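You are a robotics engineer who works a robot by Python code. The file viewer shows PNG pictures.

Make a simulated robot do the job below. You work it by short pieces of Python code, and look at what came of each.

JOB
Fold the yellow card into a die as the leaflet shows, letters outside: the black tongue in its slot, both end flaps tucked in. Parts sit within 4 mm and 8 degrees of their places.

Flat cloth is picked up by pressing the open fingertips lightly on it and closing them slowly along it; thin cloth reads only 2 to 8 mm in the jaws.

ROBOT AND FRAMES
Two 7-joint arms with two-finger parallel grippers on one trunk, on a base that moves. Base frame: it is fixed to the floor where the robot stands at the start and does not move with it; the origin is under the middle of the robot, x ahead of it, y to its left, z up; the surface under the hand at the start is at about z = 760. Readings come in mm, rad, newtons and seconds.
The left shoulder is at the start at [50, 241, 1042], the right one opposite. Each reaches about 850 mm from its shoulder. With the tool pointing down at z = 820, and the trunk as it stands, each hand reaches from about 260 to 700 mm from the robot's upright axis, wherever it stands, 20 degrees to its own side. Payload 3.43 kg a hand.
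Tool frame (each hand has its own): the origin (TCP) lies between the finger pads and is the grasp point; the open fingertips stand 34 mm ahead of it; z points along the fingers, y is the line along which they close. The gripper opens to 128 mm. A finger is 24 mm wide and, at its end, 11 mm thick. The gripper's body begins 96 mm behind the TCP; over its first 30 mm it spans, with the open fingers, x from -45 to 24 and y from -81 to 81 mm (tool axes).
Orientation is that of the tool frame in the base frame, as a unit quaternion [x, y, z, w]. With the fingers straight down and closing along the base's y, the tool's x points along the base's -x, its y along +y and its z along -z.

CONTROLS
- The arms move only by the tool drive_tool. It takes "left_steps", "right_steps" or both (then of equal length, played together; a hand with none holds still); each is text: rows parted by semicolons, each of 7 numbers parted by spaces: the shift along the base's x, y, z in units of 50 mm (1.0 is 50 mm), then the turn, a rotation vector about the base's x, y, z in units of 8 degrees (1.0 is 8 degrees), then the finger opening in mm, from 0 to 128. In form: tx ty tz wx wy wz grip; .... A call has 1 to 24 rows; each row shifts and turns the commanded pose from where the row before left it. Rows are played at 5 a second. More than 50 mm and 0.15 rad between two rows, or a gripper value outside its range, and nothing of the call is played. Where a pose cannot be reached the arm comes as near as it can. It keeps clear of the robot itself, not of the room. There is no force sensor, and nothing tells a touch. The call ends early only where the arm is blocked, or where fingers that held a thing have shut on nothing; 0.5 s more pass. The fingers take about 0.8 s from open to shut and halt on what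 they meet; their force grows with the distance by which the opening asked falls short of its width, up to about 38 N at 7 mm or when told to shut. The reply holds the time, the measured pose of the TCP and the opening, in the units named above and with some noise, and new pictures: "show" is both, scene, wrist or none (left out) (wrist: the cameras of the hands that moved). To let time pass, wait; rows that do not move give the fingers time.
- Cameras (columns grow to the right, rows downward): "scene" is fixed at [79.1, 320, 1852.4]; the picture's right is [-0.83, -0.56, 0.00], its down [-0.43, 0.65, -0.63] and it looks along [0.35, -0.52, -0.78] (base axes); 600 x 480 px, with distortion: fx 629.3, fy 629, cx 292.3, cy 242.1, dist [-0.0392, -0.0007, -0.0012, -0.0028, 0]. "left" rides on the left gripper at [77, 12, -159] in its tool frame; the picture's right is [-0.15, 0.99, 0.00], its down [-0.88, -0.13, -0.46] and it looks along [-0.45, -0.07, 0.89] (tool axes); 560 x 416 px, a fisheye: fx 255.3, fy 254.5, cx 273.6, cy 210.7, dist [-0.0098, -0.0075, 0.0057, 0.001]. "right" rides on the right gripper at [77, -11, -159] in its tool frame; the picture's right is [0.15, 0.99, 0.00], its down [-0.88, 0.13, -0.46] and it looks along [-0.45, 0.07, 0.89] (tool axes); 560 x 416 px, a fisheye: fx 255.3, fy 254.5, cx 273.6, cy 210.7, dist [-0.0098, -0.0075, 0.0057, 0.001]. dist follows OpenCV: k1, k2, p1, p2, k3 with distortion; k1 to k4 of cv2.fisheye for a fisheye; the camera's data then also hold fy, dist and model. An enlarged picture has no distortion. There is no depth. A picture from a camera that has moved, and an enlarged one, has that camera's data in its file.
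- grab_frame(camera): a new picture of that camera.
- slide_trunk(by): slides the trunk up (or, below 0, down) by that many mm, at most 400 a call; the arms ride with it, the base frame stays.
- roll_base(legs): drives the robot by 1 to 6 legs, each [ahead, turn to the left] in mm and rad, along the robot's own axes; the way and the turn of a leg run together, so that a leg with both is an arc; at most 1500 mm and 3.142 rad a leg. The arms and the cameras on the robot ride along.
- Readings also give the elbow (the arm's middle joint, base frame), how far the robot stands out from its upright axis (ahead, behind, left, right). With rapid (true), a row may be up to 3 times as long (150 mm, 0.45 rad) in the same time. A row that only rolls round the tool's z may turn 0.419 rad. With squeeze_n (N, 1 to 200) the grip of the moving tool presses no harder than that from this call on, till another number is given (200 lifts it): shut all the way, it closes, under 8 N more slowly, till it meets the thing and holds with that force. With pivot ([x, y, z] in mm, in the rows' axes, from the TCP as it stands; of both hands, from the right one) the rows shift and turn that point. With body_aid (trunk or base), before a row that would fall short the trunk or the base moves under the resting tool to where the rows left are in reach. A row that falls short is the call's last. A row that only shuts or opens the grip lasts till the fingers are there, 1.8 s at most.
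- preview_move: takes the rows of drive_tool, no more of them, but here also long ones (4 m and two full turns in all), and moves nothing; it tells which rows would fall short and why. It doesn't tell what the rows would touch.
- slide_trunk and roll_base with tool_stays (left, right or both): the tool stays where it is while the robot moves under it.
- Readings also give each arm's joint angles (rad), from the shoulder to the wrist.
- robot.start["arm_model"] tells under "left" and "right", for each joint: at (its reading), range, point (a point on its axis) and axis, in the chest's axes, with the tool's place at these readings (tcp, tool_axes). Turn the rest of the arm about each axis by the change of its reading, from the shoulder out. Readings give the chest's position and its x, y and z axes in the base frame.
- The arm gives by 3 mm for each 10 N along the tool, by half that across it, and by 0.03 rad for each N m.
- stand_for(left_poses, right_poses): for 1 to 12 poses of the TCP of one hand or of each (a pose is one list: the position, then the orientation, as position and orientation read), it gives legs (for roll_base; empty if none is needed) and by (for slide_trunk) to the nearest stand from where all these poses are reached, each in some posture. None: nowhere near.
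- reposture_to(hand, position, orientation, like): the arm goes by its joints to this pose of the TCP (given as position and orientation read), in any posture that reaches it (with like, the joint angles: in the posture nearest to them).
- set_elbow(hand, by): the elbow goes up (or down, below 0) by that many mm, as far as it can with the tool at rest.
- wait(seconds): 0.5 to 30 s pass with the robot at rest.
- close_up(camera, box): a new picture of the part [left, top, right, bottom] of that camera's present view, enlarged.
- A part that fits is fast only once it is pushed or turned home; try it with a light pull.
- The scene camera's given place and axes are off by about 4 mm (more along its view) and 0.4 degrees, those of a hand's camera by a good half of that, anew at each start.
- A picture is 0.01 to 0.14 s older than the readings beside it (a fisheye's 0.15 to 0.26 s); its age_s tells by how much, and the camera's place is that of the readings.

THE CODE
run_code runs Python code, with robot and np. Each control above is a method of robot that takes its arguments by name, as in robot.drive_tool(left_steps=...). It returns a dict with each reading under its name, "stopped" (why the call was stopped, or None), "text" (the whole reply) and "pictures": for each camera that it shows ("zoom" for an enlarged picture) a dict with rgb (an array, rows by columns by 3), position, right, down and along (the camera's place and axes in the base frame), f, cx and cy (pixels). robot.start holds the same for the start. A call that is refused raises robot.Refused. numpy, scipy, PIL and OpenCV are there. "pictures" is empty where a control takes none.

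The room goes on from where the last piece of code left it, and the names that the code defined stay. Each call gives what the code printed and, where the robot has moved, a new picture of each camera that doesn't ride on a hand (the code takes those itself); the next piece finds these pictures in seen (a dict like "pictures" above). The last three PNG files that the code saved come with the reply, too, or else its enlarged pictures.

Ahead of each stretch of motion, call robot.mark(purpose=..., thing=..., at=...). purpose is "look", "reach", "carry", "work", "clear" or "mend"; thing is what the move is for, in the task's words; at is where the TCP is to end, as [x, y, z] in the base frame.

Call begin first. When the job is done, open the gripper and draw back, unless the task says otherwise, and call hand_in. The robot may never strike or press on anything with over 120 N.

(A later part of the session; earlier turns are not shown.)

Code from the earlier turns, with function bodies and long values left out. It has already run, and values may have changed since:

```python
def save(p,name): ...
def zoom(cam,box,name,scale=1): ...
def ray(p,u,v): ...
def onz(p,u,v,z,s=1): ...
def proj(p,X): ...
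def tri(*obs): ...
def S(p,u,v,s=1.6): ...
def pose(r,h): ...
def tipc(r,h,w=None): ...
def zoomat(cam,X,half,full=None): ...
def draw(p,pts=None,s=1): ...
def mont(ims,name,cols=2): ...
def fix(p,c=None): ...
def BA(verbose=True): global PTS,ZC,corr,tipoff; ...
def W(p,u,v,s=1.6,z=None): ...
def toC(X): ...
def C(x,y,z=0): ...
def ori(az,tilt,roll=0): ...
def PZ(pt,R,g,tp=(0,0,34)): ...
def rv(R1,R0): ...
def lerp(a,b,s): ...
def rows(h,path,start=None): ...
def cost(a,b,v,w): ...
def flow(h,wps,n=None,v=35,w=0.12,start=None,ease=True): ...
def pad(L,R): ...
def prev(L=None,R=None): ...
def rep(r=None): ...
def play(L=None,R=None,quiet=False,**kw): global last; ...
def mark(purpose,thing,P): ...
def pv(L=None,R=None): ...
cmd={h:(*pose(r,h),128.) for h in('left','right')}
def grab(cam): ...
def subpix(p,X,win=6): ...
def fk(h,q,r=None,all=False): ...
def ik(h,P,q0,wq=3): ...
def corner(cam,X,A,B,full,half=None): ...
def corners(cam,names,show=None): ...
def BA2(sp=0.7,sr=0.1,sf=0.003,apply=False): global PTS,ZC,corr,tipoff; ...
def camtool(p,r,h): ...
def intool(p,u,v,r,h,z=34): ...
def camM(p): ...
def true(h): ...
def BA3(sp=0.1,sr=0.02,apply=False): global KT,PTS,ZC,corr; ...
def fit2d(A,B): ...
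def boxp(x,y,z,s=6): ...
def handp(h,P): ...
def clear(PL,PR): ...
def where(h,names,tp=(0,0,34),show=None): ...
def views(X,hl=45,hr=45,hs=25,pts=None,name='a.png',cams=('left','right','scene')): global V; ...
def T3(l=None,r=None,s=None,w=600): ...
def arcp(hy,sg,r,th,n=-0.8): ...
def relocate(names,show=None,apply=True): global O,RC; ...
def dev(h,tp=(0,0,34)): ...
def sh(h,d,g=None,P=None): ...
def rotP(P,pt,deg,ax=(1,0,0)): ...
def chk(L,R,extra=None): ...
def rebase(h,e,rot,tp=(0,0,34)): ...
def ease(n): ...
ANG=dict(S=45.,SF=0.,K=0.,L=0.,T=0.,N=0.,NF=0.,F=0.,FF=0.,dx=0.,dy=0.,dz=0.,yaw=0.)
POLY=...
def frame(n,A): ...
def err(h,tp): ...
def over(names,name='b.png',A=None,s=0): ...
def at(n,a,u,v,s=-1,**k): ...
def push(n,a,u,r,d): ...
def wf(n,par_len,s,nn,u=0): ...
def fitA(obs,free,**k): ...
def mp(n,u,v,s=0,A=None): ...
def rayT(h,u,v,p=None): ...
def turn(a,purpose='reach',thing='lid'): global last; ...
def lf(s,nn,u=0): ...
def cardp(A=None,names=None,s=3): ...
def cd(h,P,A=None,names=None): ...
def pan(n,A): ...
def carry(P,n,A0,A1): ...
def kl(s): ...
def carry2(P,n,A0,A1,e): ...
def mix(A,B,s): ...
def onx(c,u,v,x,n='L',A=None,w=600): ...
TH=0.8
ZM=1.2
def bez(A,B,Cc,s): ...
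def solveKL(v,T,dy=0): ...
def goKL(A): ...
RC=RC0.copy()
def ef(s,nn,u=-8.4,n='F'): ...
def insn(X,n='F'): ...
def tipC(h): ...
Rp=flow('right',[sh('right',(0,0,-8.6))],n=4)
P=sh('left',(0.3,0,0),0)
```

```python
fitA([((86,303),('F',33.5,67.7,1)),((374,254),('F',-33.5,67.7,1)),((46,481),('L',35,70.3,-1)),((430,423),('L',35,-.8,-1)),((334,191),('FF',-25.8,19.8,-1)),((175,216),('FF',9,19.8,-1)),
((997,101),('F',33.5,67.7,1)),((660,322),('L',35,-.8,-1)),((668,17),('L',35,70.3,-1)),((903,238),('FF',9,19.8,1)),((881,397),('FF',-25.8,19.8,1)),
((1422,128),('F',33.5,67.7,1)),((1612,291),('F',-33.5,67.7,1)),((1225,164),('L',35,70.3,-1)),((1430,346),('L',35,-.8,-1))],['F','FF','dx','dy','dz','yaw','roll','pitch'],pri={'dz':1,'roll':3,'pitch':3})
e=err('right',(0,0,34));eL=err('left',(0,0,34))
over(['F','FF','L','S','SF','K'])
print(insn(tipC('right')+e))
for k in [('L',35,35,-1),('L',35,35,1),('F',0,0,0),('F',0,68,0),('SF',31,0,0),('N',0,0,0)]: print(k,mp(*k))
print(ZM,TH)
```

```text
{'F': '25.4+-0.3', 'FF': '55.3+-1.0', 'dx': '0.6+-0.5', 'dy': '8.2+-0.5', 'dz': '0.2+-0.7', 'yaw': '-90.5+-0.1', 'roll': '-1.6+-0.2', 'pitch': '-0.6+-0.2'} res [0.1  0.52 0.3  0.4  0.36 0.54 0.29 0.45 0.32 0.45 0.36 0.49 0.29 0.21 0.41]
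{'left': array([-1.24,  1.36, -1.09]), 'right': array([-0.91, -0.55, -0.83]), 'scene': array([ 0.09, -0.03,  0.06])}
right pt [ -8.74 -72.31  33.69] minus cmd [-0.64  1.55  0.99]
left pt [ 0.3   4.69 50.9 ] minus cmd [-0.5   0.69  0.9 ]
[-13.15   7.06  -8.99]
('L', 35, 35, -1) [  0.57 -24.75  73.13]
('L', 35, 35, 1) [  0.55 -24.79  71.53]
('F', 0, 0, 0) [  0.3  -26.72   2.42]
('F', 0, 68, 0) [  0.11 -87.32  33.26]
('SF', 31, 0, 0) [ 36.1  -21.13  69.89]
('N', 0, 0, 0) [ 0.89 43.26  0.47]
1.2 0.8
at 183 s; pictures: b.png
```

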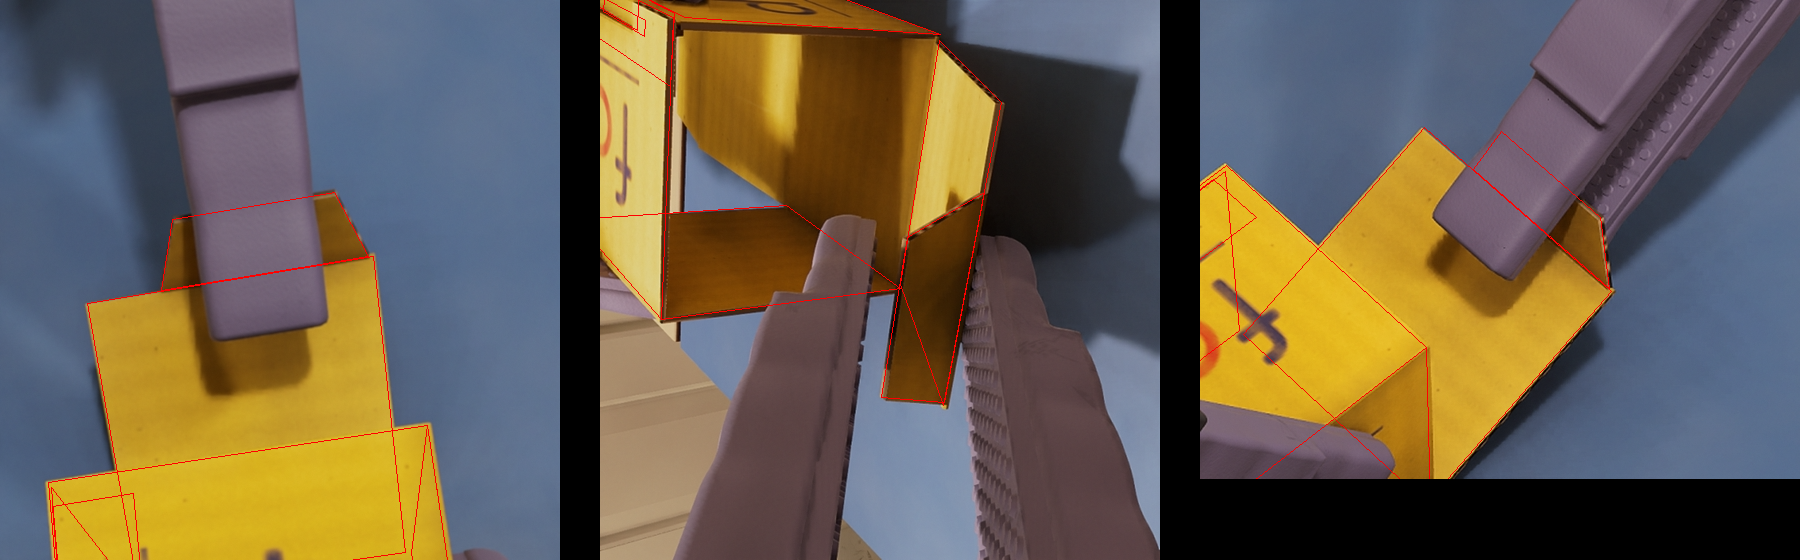

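```python
A0={**ANG,'roll':0.,'pitch':0.,'dz':0.,'dy':9.3}
def jaw(h,al,a,eps,w,e,A,u=-8.4):
    n='F' if h=='right' else 'N'
    R=ori(-90,90-eps,90) if h=='right' else ori(90,90-eps,-90)
    sg=1 if R[2,1]<0 else -1
    return PZ(mp(n,u,68-a,-1,{**A,n:al})-np.array(e),R,w,(0,sg*w/2,34))
eR=np.array([-.6,1.3,1.0])
print(insn(toC(cmd['right'][0]+cmd['right'][1]@[0,10.25,34])+e))
P0=jaw('right',25,11.5,36.2,20.5,eR,A0);print(toC(P0[0]),toC(cmd['right'][0]))
n=12;Rr=[jaw('right',25.5+43.5*s,3.5+7*(1-s)**1.5,36.2-12.2*s,26,eR,A0) for s in ease(n)];Rr+=[Rr[-1]]*2
Lr=flow('left',[sh('left',(0,0,-2))],3)
print(pv(Lr,Rr));chk(Lr,Rr)
```

```text
[-11.51  -3.06  -8.84]
[ -7.95 -99.85  51.7 ] [  -8.1  -101.3    52.78]
every row is in reach
{'all': 45.0, 'body': 124.0, 'zL': 123.0, 'zR': 45.0} pipes 120 leaflet 87 rows 14
at 183 s; pictures: scene
```

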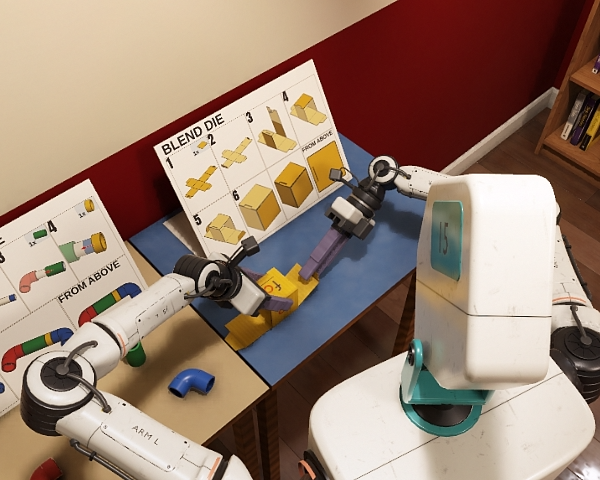

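```python
Rr=[jaw('right',26.5+42.5*s,3.5+7*(1-s)**1.5,36.2-12.2*s,26,eR,A0) for s in ease(n)];Rr+=[Rr[-1]]*2
mark('work','right end panel',Rr[-1]);play(Lr,Rr)
ANG.update(A0);ANG['F']=69
views(C(*ef(-8,12)),hl=55,hr=70,hs=28)
over(['F','FF','L'])
```

```text
left tip [ 1.69  4.36 50.79] err [0.89 0.36 2.79] rot [ 0.21 -0.29  0.17] g 70.8 q [ 1.91  0.69 -2.07  1.82 -1.12  0.61 -0.41]
right tip [ -7.29 -45.53  74.03] err [ 0.42 -0.03  2.02] rot [-0.19  0.03  0.01] g 25.6 q [ 1.35  0.58 -1.5   1.14 -0.56  1.28 -0.  ]
at 186 s; pictures: scene, a.png, b.png
```

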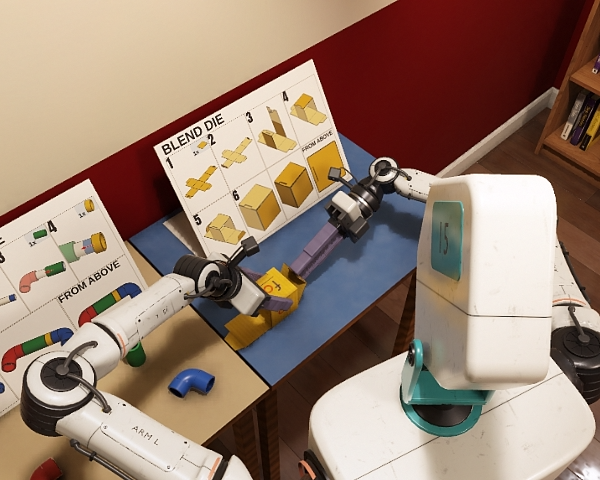

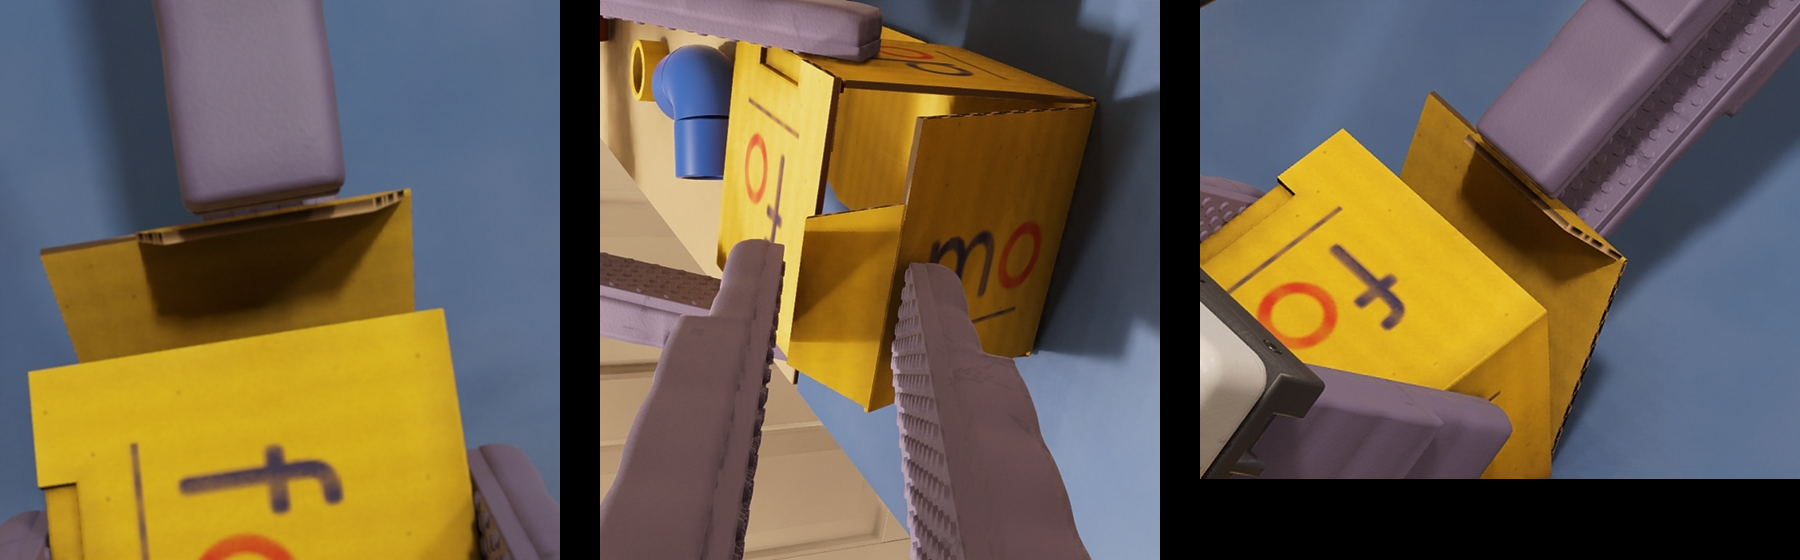

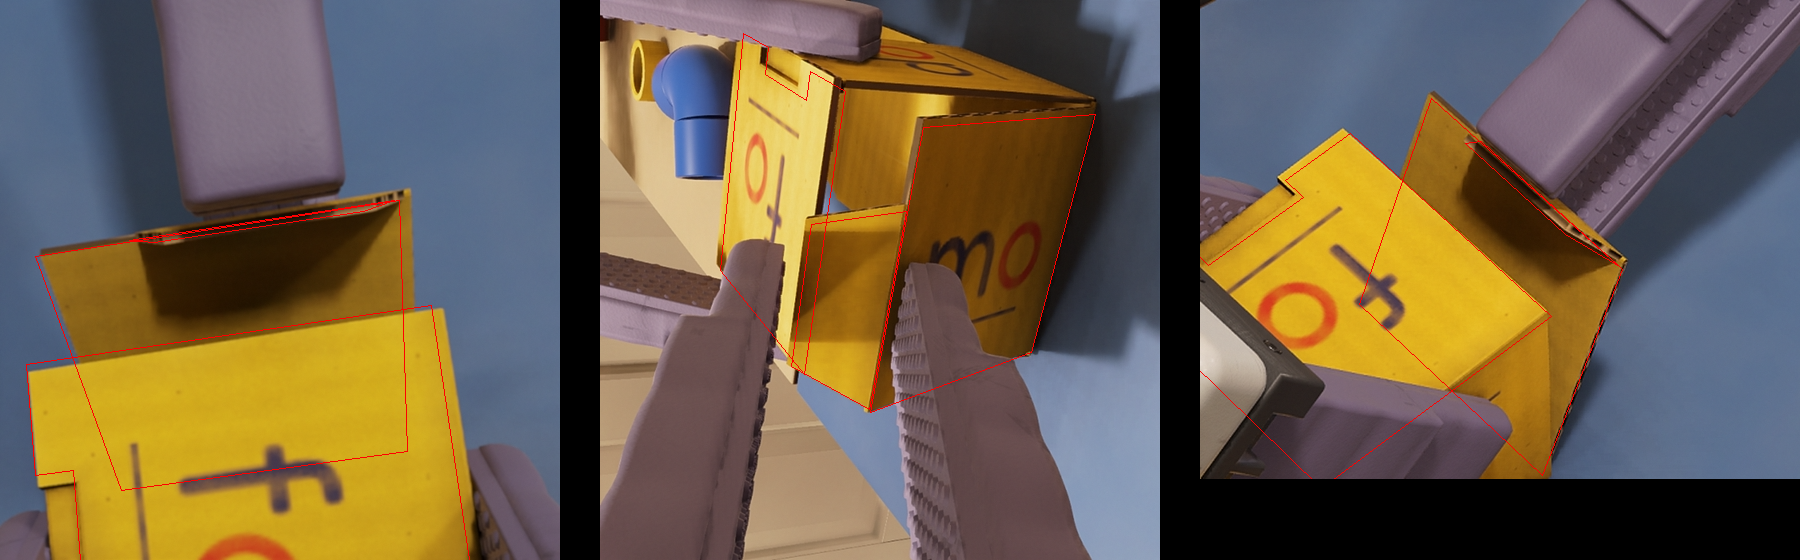

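```python
fitA([((41,252),('F',33.5,67.7,0)),((411,190),('F',-33.5,67.7,-1)),((28,372),('L',35,70.3,-1)),((443,308),('L',35,-.8,-1)),((337,210),('FF',-25.8,19.8,0)),((164,238),('FF',9,19.8,0)),
((923,118),('F',33.5,67.7,-1)),((868,411),('F',-33.5,67.7,-1)),((833,78),('L',35,70.3,-1)),((805,217),('FF',9,19.8,-1)),((788,358),('FF',-25.8,19.8,-1)),((1096,101),('S',35,0,-1)),
((1432,93),('F',33.5,67.7,0)),((1625,260),('F',-33.5,67.7,0)),((1343,129),('L',35,70.3,-1)),((1546,311),('L',35,-.8,-1))],['F','FF','dx','dy','dz','yaw','roll','pitch'],pri={'dz':1,'roll':3,'pitch':3})
e=err('right',(0,0,34));eL=err('left',(0,0,34))
def cor(h,e,w=None):
    P=cmd[h];w=w or P[2];n='F' if h=='right' else 'N'
    for s in(1,-1):
        X=toC(P[0]+P[1]@[0,s*w/2,34])+e;print(X,insn(X,n))
cor('right',e)
for k in [('L',35,35,-1),('L',35,35,1),('F',0,0,0),('F',0,68,0),('FF',-8,19.8,-1),('N',0,0,0)]: print(k,mp(*k))
```

```text
{'F': '66.6+-0.2', 'FF': '57.3+-0.8', 'dx': '0.5+-0.5', 'dy': '8.7+-0.6', 'dz': '0.2+-0.7', 'yaw': '-90.5+-0.2', 'roll': '-1.5+-0.3', 'pitch': '-1.1+-0.2'} res [0.34 2.01 0.19 0.76 4.28 1.42 0.54 0.45 0.36 0.64 0.91 0.3  0.46 0.31 0.18 0.17]
{'left': array([0.24, 1.4 , 0.56]), 'right': array([-1.96, -0.92, -1.98]), 'scene': array([ 0.07, -0.02,  0.04])}
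right pt [ -7.94 -46.02  73.53] minus cmd [-0.23 -0.52  1.52]
left pt [ 0.02  5.82 52.71] minus cmd [-0.78  1.82  4.71]
[ -7.94 -51.3   61.65] [-3.75 -1.23 -9.1 ]
[ -7.94 -40.73  85.4 ] [14.35 17.43 -9.65]
('L', 35, 35, -1) [  1.08 -24.4   73.03]
('L', 35, 35, 1) [  1.04 -24.44  71.43]
('F', 0, 0, 0) [  0.23 -26.29   2.32]
('F', 0, 68, 0) [  1.23 -51.64  65.41]
('FF', -8, 19.8, -1) [ -6.36 -40.74  82.15]
('N', 0, 0, 0) [ 0.8  43.68  0.44]
at 186 s; pictures: none, as the robot has not moved
```

```python
A1=dict(ANG);A1['pitch']=0;eR=np.array([-.4,-.3,1.4])
Rr=[jaw('right',66.9,3.7,24,w,eR,A1) for w in(23,20.5,20.5)];Rr[0]=(Rr[0][0],Rr[0][1],20.5)
Rr+=[jaw('right',66.9+2.1*s,3.7+13.6*s,24,20.5,eR,A1) for s in ease(8)];Rr+=[Rr[-1]]*2
mark('work','right end flap',Rr[-1]);play(None,Rr)
ANG['F']=68.6;ANG['FF']=103
views(C(*ef(-8,12)),hl=55,hr=70,hs=28)
over(['F','FF','L'])
```

```text
left tip [ 1.78  4.38 50.69] err [0.98 0.38 2.69] rot [ 0.21 -0.29  0.17] g 70.8 q [ 1.91  0.69 -2.07  1.82 -1.12  0.61 -0.41]
right tip [ -8.11 -37.89  60.09] err [-0.18  1.51  2.27] rot [ 0.29  0.31 -0.12] g 19.8 q [ 1.34  0.56 -1.54  1.12 -0.53  1.25 -0.04]
at 189 s; pictures: scene, a.png, b.png
```

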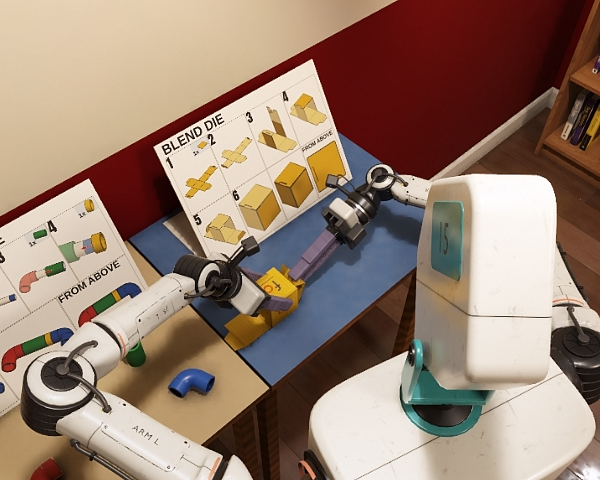

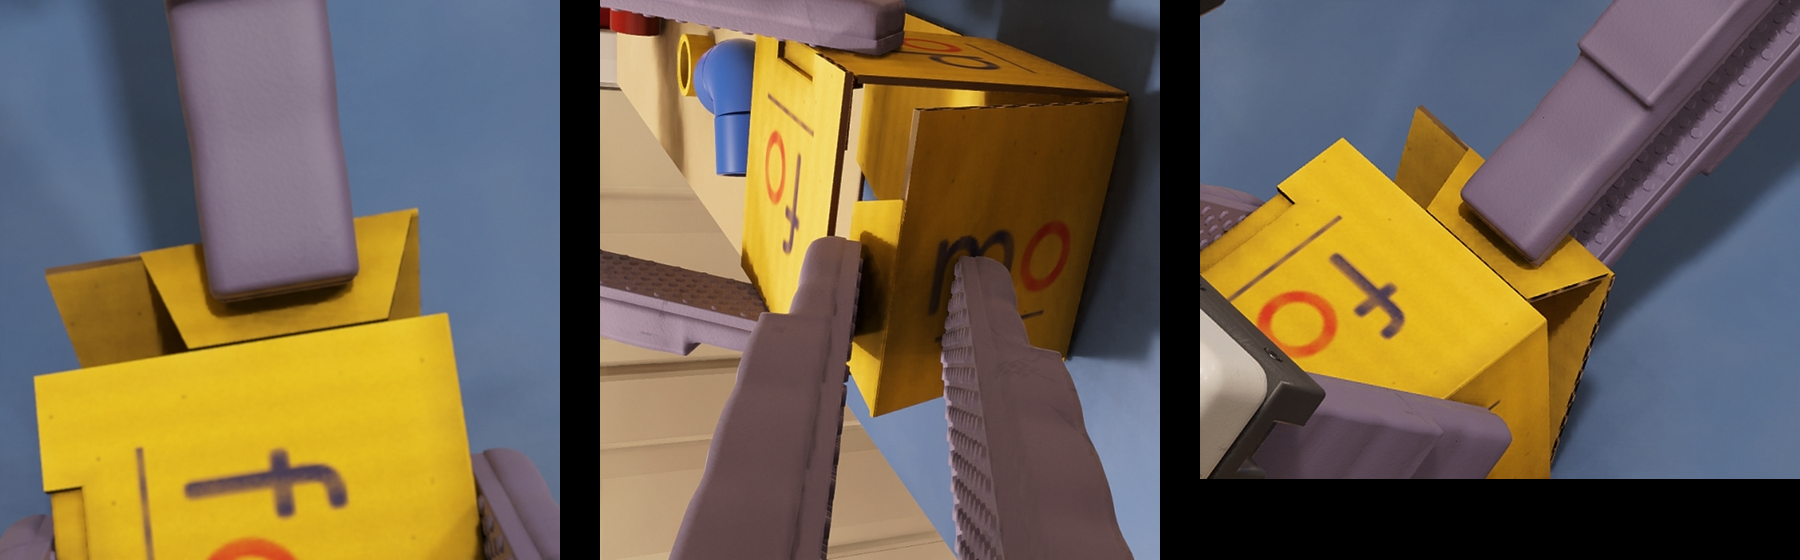

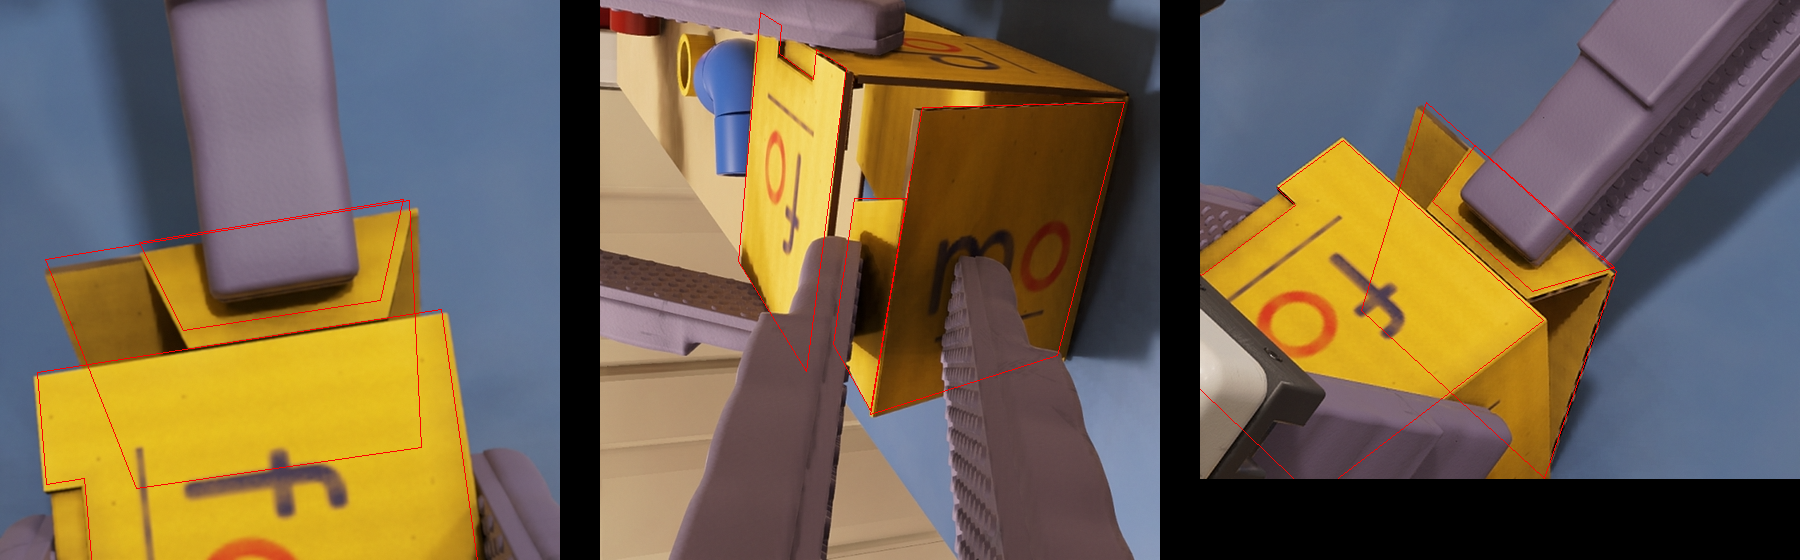

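```python
fitA([((45,270),('F',33.5,67.7,-1)),((417,208),('F',-33.5,67.7,-1)),((34,376),('L',35,70.3,-1)),((447,312),('L',35,-.8,-1)),((387,317),('FF',-25.8,19.8,-1)),((187,347),('FF',9,19.8,-1)),
((920,110),('F',33.5,67.7,-1)),((874,416),('F',-33.5,67.7,-1)),((846,71),('L',35,70.3,-1)),((854,202),('FF',9,19.8,-1)),((1130,95),('S',35,0,-1)),
((1420,105),('F',33.5,67.7,-1)),((1614,274),('F',-33.5,67.7,-1)),((1342,138),('L',35,70.3,-1)),((1546,320),('L',35,-.8,-1)),((1532,298),('FF',-25.8,19.8,-1)),((1428,207),('FF',9,19.8,-1))],['F','FF','dx','dy','dz','yaw','roll','pitch'],pri={'dz':1,'roll':3,'pitch':3})
e=err('right',(0,0,34));eL=err('left',(0,0,34))
cor('right',e,19.8)
for k in [('L',35,35,-1),('L',35,35,1),('F',0,0,0),('F',0,68,0),('FF',-8,19.8,-1),('N',0,0,0)]: print(k,mp(*k))
```

```text
{'F': '70.3+-0.2', 'FF': '105.5+-0.8', 'dx': '0.3+-0.5', 'dy': '8.9+-0.6', 'dz': '0.7+-0.7', 'yaw': '-90.0+-0.2', 'roll': '-1.6+-0.4', 'pitch': '-0.6+-0.2'} res [0.16 0.61 0.41 0.69 0.31 0.11 0.2  0.25 0.47 0.38 0.17 0.48 0.18 0.34 0.53 1.08 0.25]
{'left': array([ 0.12, -0.39, -0.8 ]), 'right': array([-1.73,  0.18, -0.66]), 'scene': array([0.06, 0.01, 0.01])}
right pt [ -9.12 -37.9   59.17] minus cmd [-1.19  1.51  1.35]
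left pt [ 0.41  4.7  50.52] minus cmd [-0.39  0.7   2.52]
[ -9.12 -41.92  50.13] [-18.21  -0.38  -9.86]
[ -9.12 -33.87  68.22] [ -3.52  12.89 -10.05]
('L', 35, 35, -1) [  0.45 -24.14  73.54]
('L', 35, 35, 1) [  0.43 -24.19  71.94]
('F', 0, 0, 0) [  0.27 -26.09   2.83]
('F', 0, 68, 0) [  0.91 -47.22  67.46]
('FF', -8, 19.8, -1) [ -7.06 -27.48  69.23]
('N', 0, 0, 0) [ 0.27 43.88  0.9 ]
at 189 s; pictures: none, as the robot has not moved
```

```python
P1=sh('right',(0,6.3,0.8));P2=sh('right',(0,7.3,8.5));P3=sh('right',(0,17.3,9.5))
Rr=flow('right',[P1],3)+flow('right',[P2],3,start=P1)+flow('right',[P3],4,start=P2);Rr+=[Rr[-1]]*2
mark('work','right end flap',P3);play(None,Rr)
ANG['F']=90;ANG['FF']=89
views(C(*ef(-12,4,0)),hl=55,hr=70,hs=28)
over(['F','L'])
```

```text
left tip [ 1.33  4.34 51.72] err [0.53 0.34 3.72] rot [ 0.12 -0.22  0.15] g 70.8 q [ 1.91  0.69 -2.07  1.82 -1.12  0.61 -0.41]
right tip [ -7.34 -23.59  70.85] err [ 0.6  -1.49  3.54] rot [-0.14  0.42 -0.15] g 20.0 q [ 1.35  0.56 -1.53  1.17 -0.54  1.22  0.01]
at 192 s; pictures: scene, a.png, b.png
```

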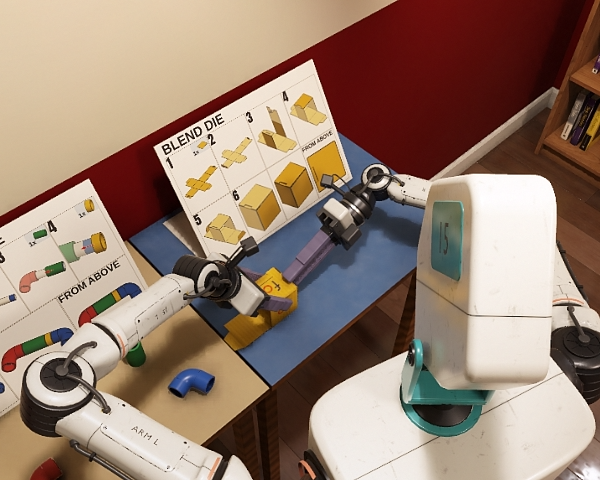

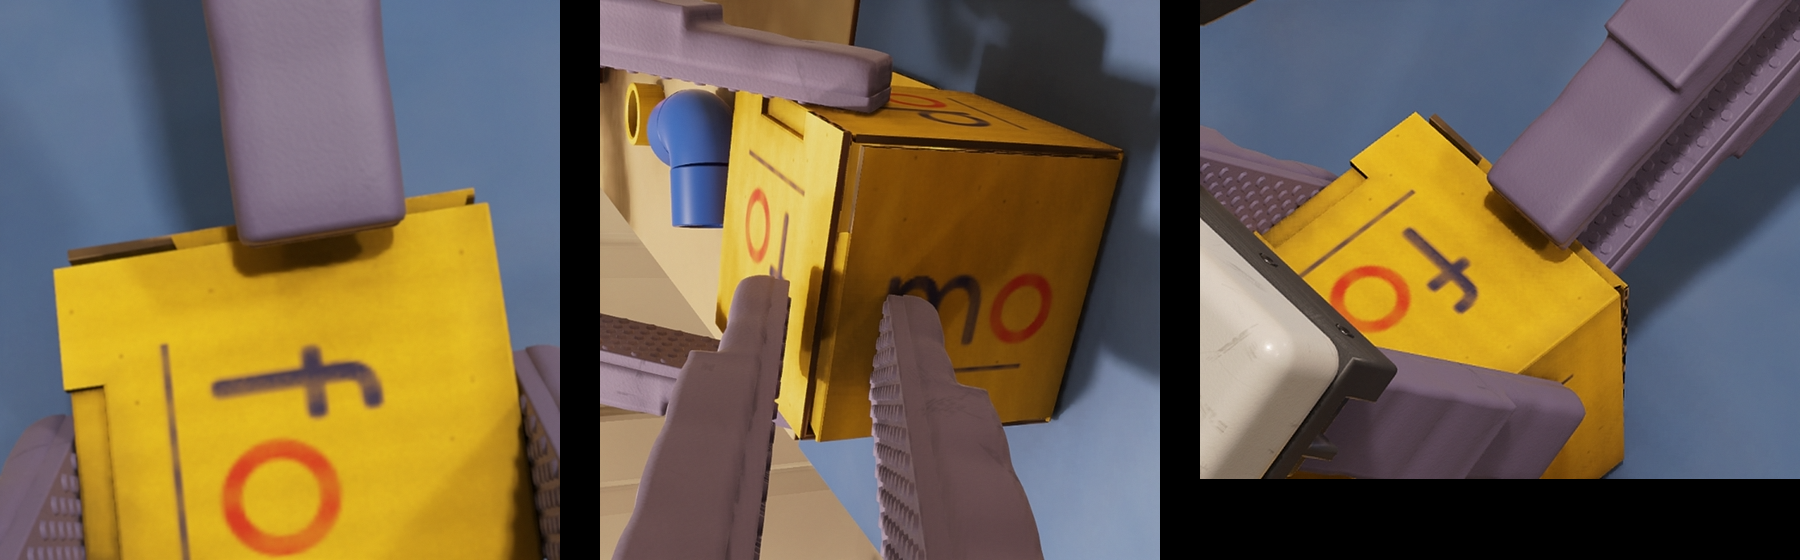

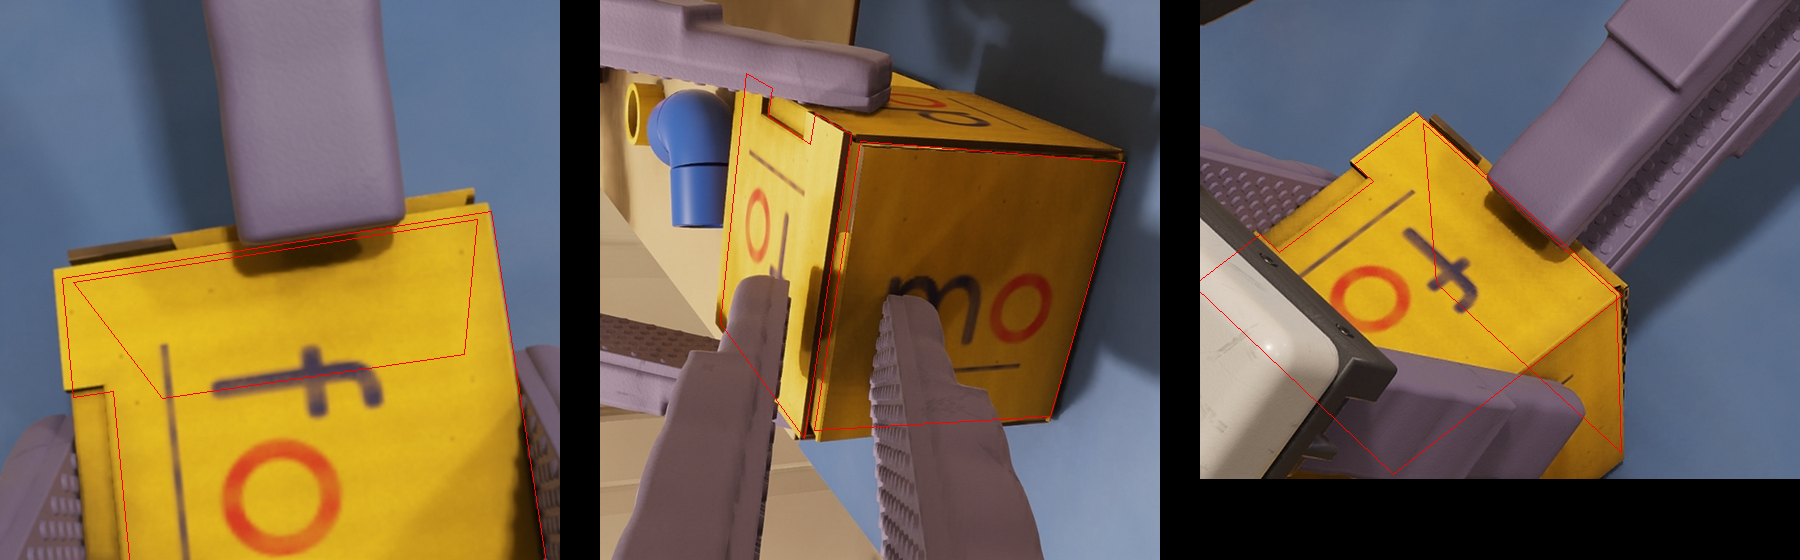

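```python
P=sh('right',(0,4.8,0));Rr=flow('right',[P],3);Rr+=[Rr[-1]]*2
mark('work','right end panel',P);play(None,Rr)
views(C(*ef(-12,4,0)),hl=55,hr=70,hs=28)
```

```text
left tip [ 2.67  6.08 50.65] err [1.87 2.08 2.65] rot [ 0.32 -0.33  0.28] g 70.8 q [ 1.91  0.7  -2.07  1.82 -1.12  0.61 -0.41]
right tip [ -5.97 -19.42  69.81] err [ 1.97 -2.12  2.5 ] rot [-0.4   0.45 -0.25] g 20.1 q [ 1.36  0.55 -1.54  1.17 -0.54  1.21  0.01]
at 193 s; pictures: scene, a.png
```

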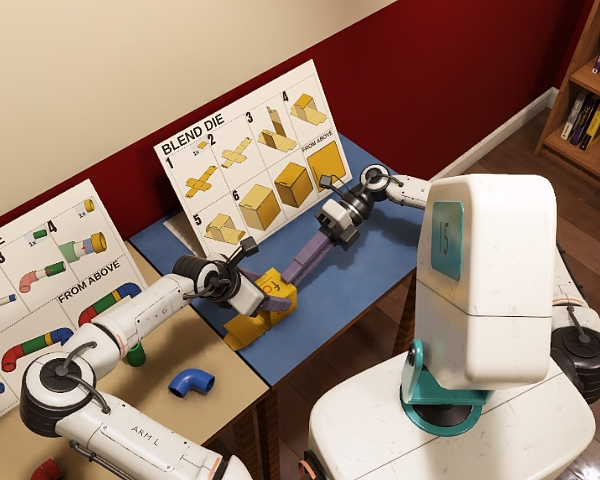

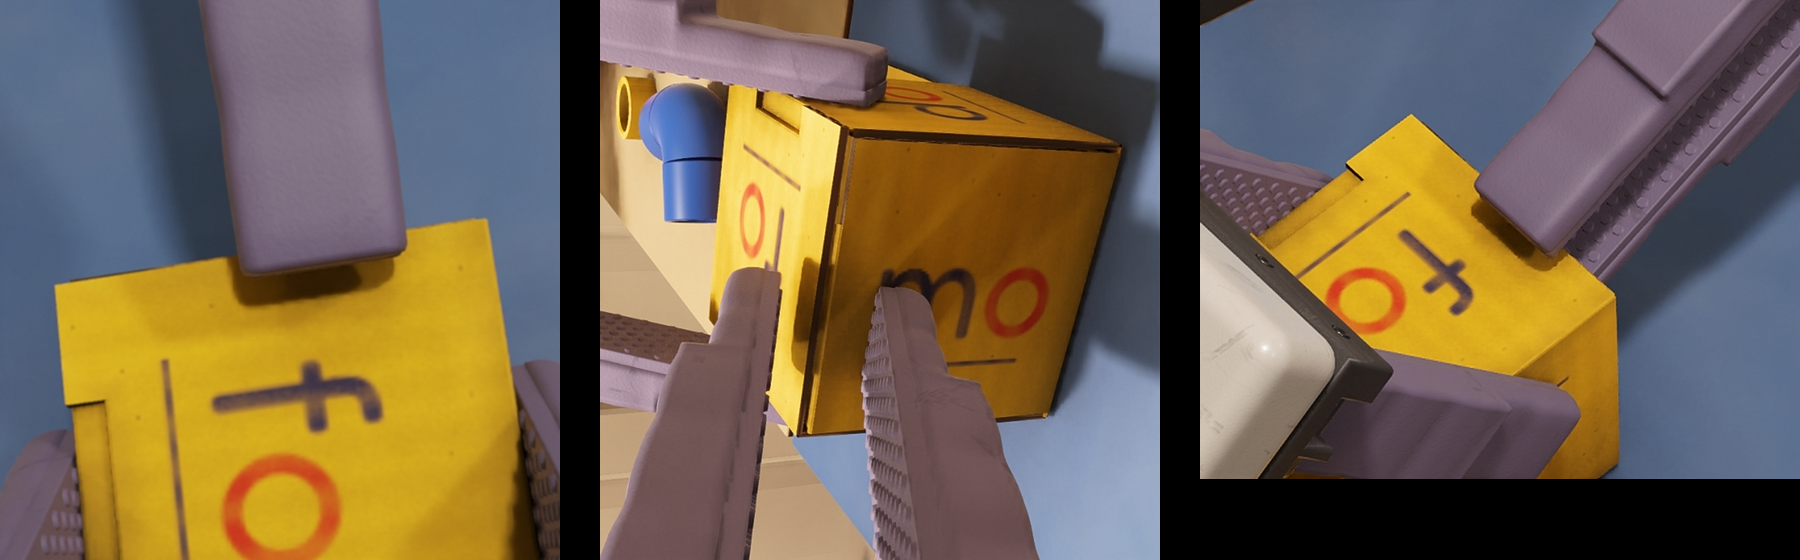

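```python
ANG['F']=91;ANG['FF']=89
yb=-51
Ra=sh('right',(0,-22,3));Rb=PZ((-2,-120,100),ori(-90,40,25),85)
Rr=flow('right',[Ra,Rb],w=0.122)
n=len(Rr);print(n)
La=sh('left',(0,-3,3.5));Lb=sh('left',(0,-57,3.5));Lc=sh('left',(0,-60,1))
Lr=[cmd['left']]*2+flow('left',[La,Lb,Lc],n-2)
print(pv(Lr,Rr));chk(Lr,Rr)
for a,b in zip(Lr,Rr):
    d=(a[0]-cmd['left'][0])@RC;print(cd('right',b,{**ANG,'dy':ANG['dy']+d[1]}),end=' ')
AN={**ANG,'dy':yb,'roll':0,'pitch':0,'dz':0}
RP=PZ((0,yb+99,-2),ori(-90,0),67);RP2=rotP(RP,(0,yb+35,1.2),37)
print('\n',toC(RP2[0]+RP2[1]@[0,0,34]))
for tl in(53,48):
    LL=[PZ(mp('N',8,68+s,nn/TH,{**AN,'N':37}),ori(90,tl,-90),20.5) for s,nn in[(25,-24),(15,-23.5),(9,-8),(-1.5,6.5)]]
    print(toC(LL[0][0]+LL[0][1]@[0,0,34]));chk(LL,[RP2]);print(pv([Lc,LL[0]]+LL,[Rb,RP,RP2]))
print(mp('NF',-8.4,10,0,AN))
```

```text
11
every row is in reach
{'all': 40.0, 'body': 107.0, 'zL': 123.0, 'zR': 48.0} pipes 120 leaflet 87 rows 11
14.1 21.0 25.2 28.5 31.8 34.7 37.0 39.0 40.8 42.4 44.5 
 [ 0.   37.04 37.16]
[ 8.26 72.72 38.  ]
{'all': 13.0, 'body': 93.0, 'zL': 44.0, 'zR': 114.0} pipes 10 leaflet 72 rows 4
every row is in reach
[ 8.26 72.72 38.  ]
{'all': 13.0, 'body': 82.0, 'zL': 58.0, 'zR': 114.0} pipes 24 leaflet 77 rows 4
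every row is in reach
[-8.14 62.    1.2 ]
at 193 s; pictures: scene
```

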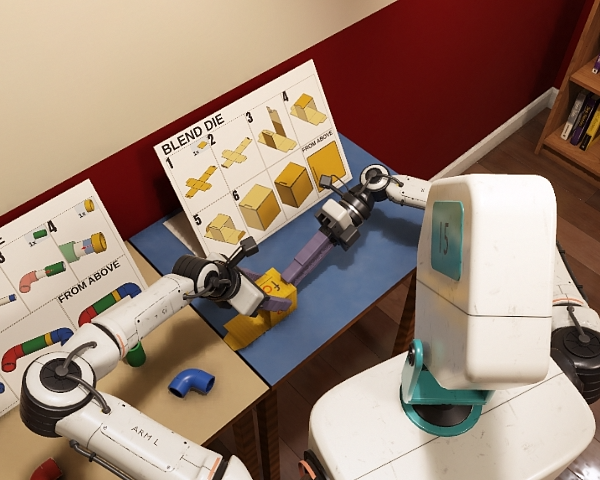

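```python
Rb=PZ((-2,-108,102),ori(-90,40,25),85)
Rr=flow('right',[Ra,Rb],w=0.122);n=len(Rr)
Lr=[cmd['left']]*2+flow('left',[La,Lb,Lc],n-2);chk(Lr,Rr)
Lr+=[Lr[-1]]*2
mark('carry','yellow die',Lc);play(Lr,Rr)
ANG.update(AN)
views(C(0,yb-10,60),hl=80,hr=70,hs=40)
over(['F','L','N','NF'])
```

```text
{'all': 39.0, 'body': 97.0, 'zL': 123.0, 'zR': 48.0} pipes 120 leaflet 87 rows 11
left tip [  2.28 -56.65  51.5 ] err [ 1.48 -0.65  2.5 ] rot [ 0.19 -0.14  0.12] g 70.8 q [ 1.88  0.51 -2.04  1.7  -1.12  0.59 -0.33]
right tip [  -1.16 -107.42  104.87] err [0.84 0.58 2.87] rot [-0.39  0.04 -0.06] g 85.0 q [ 1.57  0.57 -1.46  1.18 -0.95  1.45 -0.83]
at 195 s; pictures: scene, a.png, b.png
```

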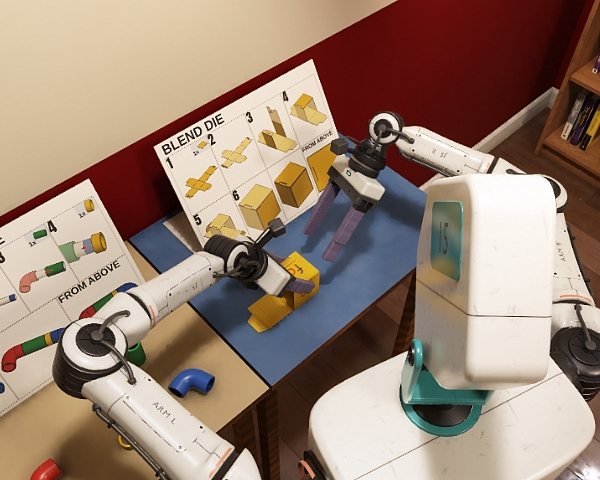

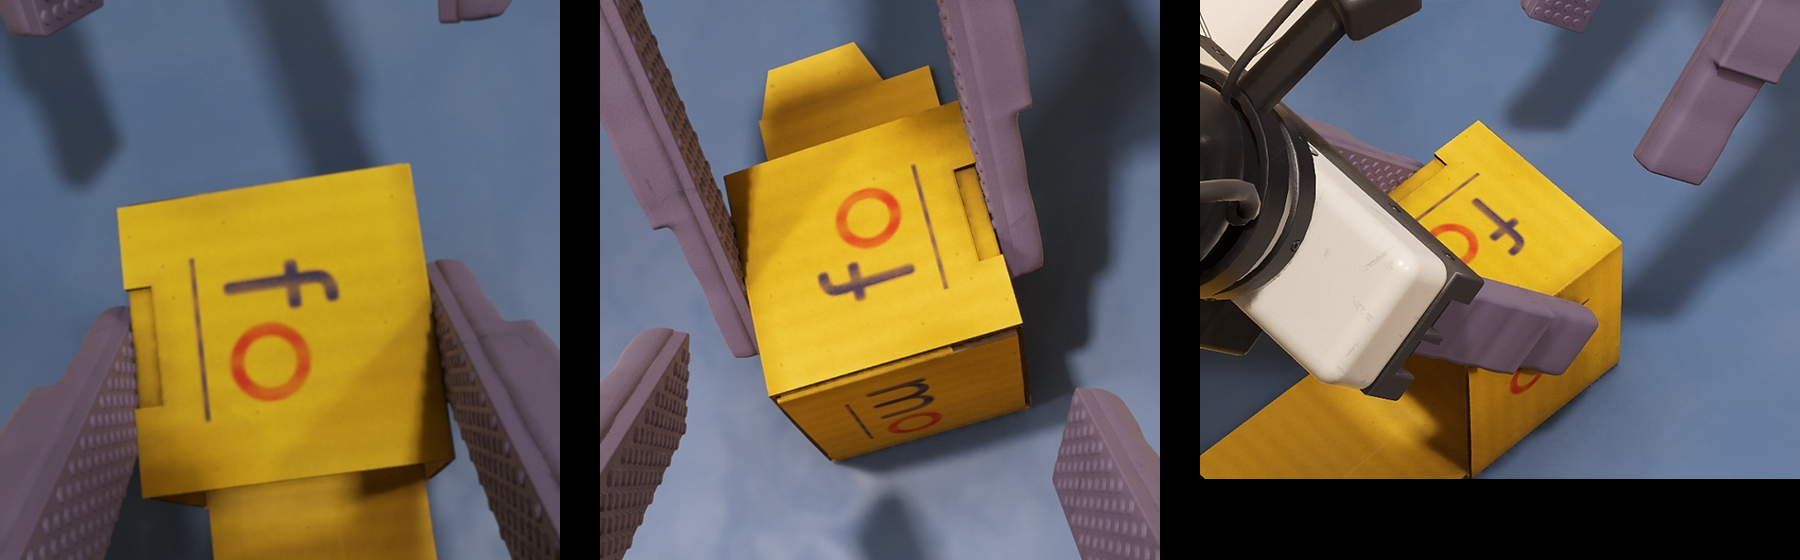

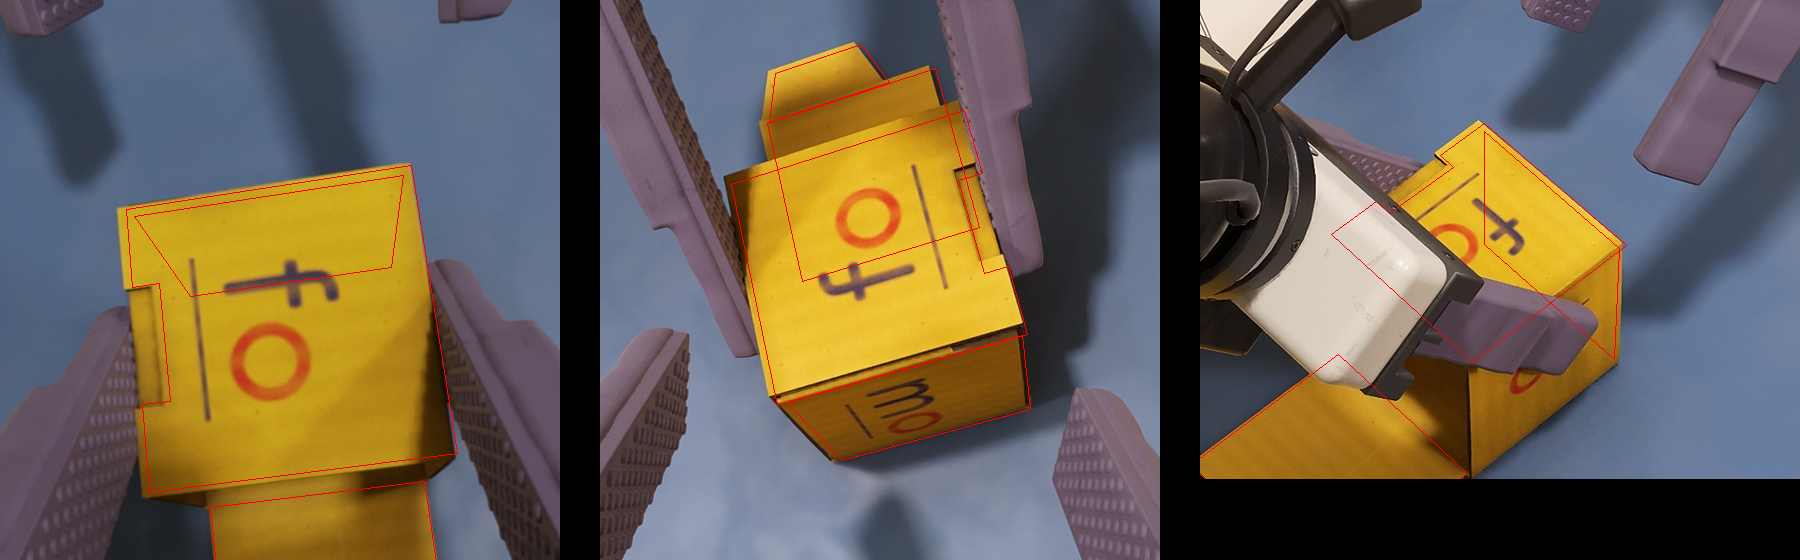

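```python
fitA([((117,208),('L',35,70.3,-1)),((410,163),('L',35,-.8,-1)),((141,497),('L',-35,70.3,-1)),((455,457),('L',-35,-.8,-1)),
((768,396),('L',35,-.8,-1)),((1023,323),('L',35,70.3,-1)),((724,174),('L',-35,-.8,-1)),((929,65),('N',33.5,67.7,1)),((759,121),('N',-33.5,67.7,1)),((768,72),('NF',-25.8,19.8,1)),((853,42),('NF',9,19.8,1)),((1029,406),('S',35,0,-1)),
((1479,121),('L',35,70.3,-1)),((1622,242),('L',35,-.8,-1)),((1618,365),('K',35,0,-1))],['N','dx','dy','dz','yaw','roll','pitch'],pri={'dz':1,'roll':3,'pitch':3,'N':2})
e=err('right',(0,0,34));eL=err('left',(0,0,34))
for y,z,tl,rl in[(110,60,48,-90),(130,50,48,-90),(135,45,48,-90),(110,50,48,-45),(100,50,48,-30),(120,50,48,-70),(120,45,50,-60)]:
    print(y,z,tl,rl,end=' ');chk([PZ((-8,y,z),ori(90,tl,rl),20.5)],[RP,sh(None,(0,-5,30),85,RP)])
```

```text
{'N': '-0.2+-0.6', 'dx': '-0.5+-0.5', 'dy': '-49.9+-0.5', 'dz': '1.2+-0.7', 'yaw': '-89.9+-0.1', 'roll': '-0.6+-0.2', 'pitch': '-1.3+-0.2'} res [0.48 0.32 0.09 0.3  0.07 0.61 0.5  0.73 0.44 0.69 0.57 0.52 0.57 0.37 0.88]
{'left': array([-0.69,  0.56, -1.57]), 'right': array([-0.19, -0.24, -0.75]), 'scene': array([ 0.04, -0.01, -0.01])}
right pt [  -2.8  -106.92  105.8 ] minus cmd [-0.8   1.08  3.8 ]
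left pt [ -0.09 -55.11  50.84] minus cmd [-0.89  0.89  1.84]
110 60 48 -90 {'all': 2.0, 'body': 2.0, 'zL': 85.0, 'zR': 128.0} pipes 51 leaflet 101 rows 2
130 50 48 -90 {'all': 16.0, 'body': 16.0, 'zL': 75.0, 'zR': 128.0} pipes 31 leaflet 98 rows 2
135 45 48 -90 {'all': 22.0, 'body': 22.0, 'zL': 70.0, 'zR': 128.0} pipes 24 leaflet 97 rows 2
110 50 48 -45 {'all': 15.0, 'body': 15.0, 'zL': 70.0, 'zR': 128.0} pipes 38 leaflet 101 rows 2
100 50 48 -30 {'all': 14.0, 'body': 14.0, 'zL': 77.0, 'zR': 128.0} pipes 43 leaflet 101 rows 2
120 50 48 -70 {'all': 4.0, 'body': 4.0, 'zL': 68.0, 'zR': 128.0} pipes 34 leaflet 101 rows 2
120 45 50 -60 {'all': 14.0, 'body': 14.0, 'zL': 56.0, 'zR': 128.0} pipes 23 leaflet 101 rows 2
at 195 s; pictures: none, as the robot has not moved
```

```python
yb=ANG['dy'];xb=ANG['dx']
Lo=sh('left',(0,0,-.3),88);L1=PZ((0,-2,78),ori(90,42),88);LW=PZ((-8,116,48),ori(90,48,-40),20.5)
Lr=[Lo]*2+flow('left',[L1,LW],10,start=Lo)
R1=PZ((0,-22,92),ori(-90,16,3),85);R2=PZ((xb+.6,yb+98,26),ori(-90,0),85)
Rr=[cmd['right']]*3+flow('right',[R1,R2],12)
print(pv(Lr,Rr));chk(Lr,Rr);print([cd('left',p) for p in Lr],[cd('right',p) for p in Rr])
```

```text
every row is in reach
{'all': 32.0, 'body': 32.0, 'zL': 70.0, 'zR': 153.0} pipes 38 leaflet 99 rows 15
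[8.3, 8.3, 8.5, 8.2, 16.9, 25.5, 39.6, 48.2, 45.5, 49.5, 56.6, 63.3] [39.4, 39.4, 39.4, 31.8, 24.7, 18.0, 13.6, 14.7, 17.8, 18.0, 7.6, 9.8, 22.6, 35.7, 25.4]
at 195 s; pictures: scene
```

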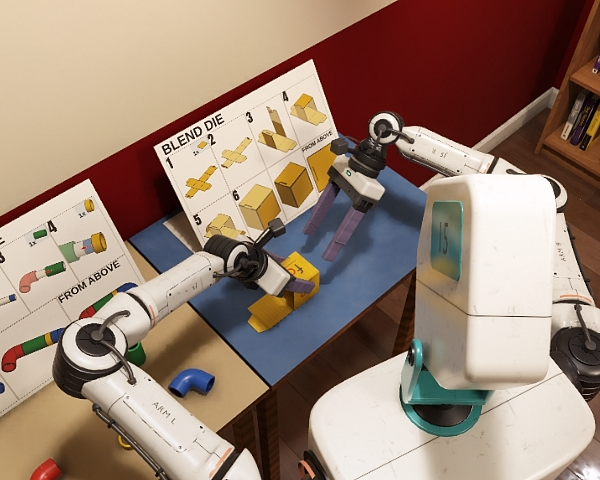

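```python
Lo=sh('left',(0,0,0),88);R1=PZ((0,-16,92),ori(-90,16,3),85)
Lr=[Lo]*2+flow('left',[L1,LW],10,start=Lo)
Rr=[cmd['right']]*3+flow('right',[R1,R2],12);Rr+=[Rr[-1]]*2;chk(Lr,Rr)
mark('reach','left end panel',R2);play(Lr,Rr)
ANG.update(dz=0,roll=0,pitch=0,N=0)
views(C(0,yb+60,10),hl=70,hr=70,hs=45)
over(['L','N','NF'])
```

```text
{'all': 32.0, 'body': 32.0, 'zL': 70.0, 'zR': 153.0} pipes 38 leaflet 99 rows 17
left tip [ -7.89 116.25  49.04] err [0.11 0.25 1.04] rot [ 0.17  0.36 -0.04] g 47.4 q [ 1.87  1.16 -2.1   1.98 -0.91  0.62 -0.21]
right tip [ 1.08 48.57 30.76] err [1.03 0.43 4.76] rot [-0.16 -0.02 -0.16] g 85.0 q [ 1.73 -0.1  -1.76  1.1  -1.34  1.46 -0.69]
at 201 s; pictures: scene, a.png, b.png
```

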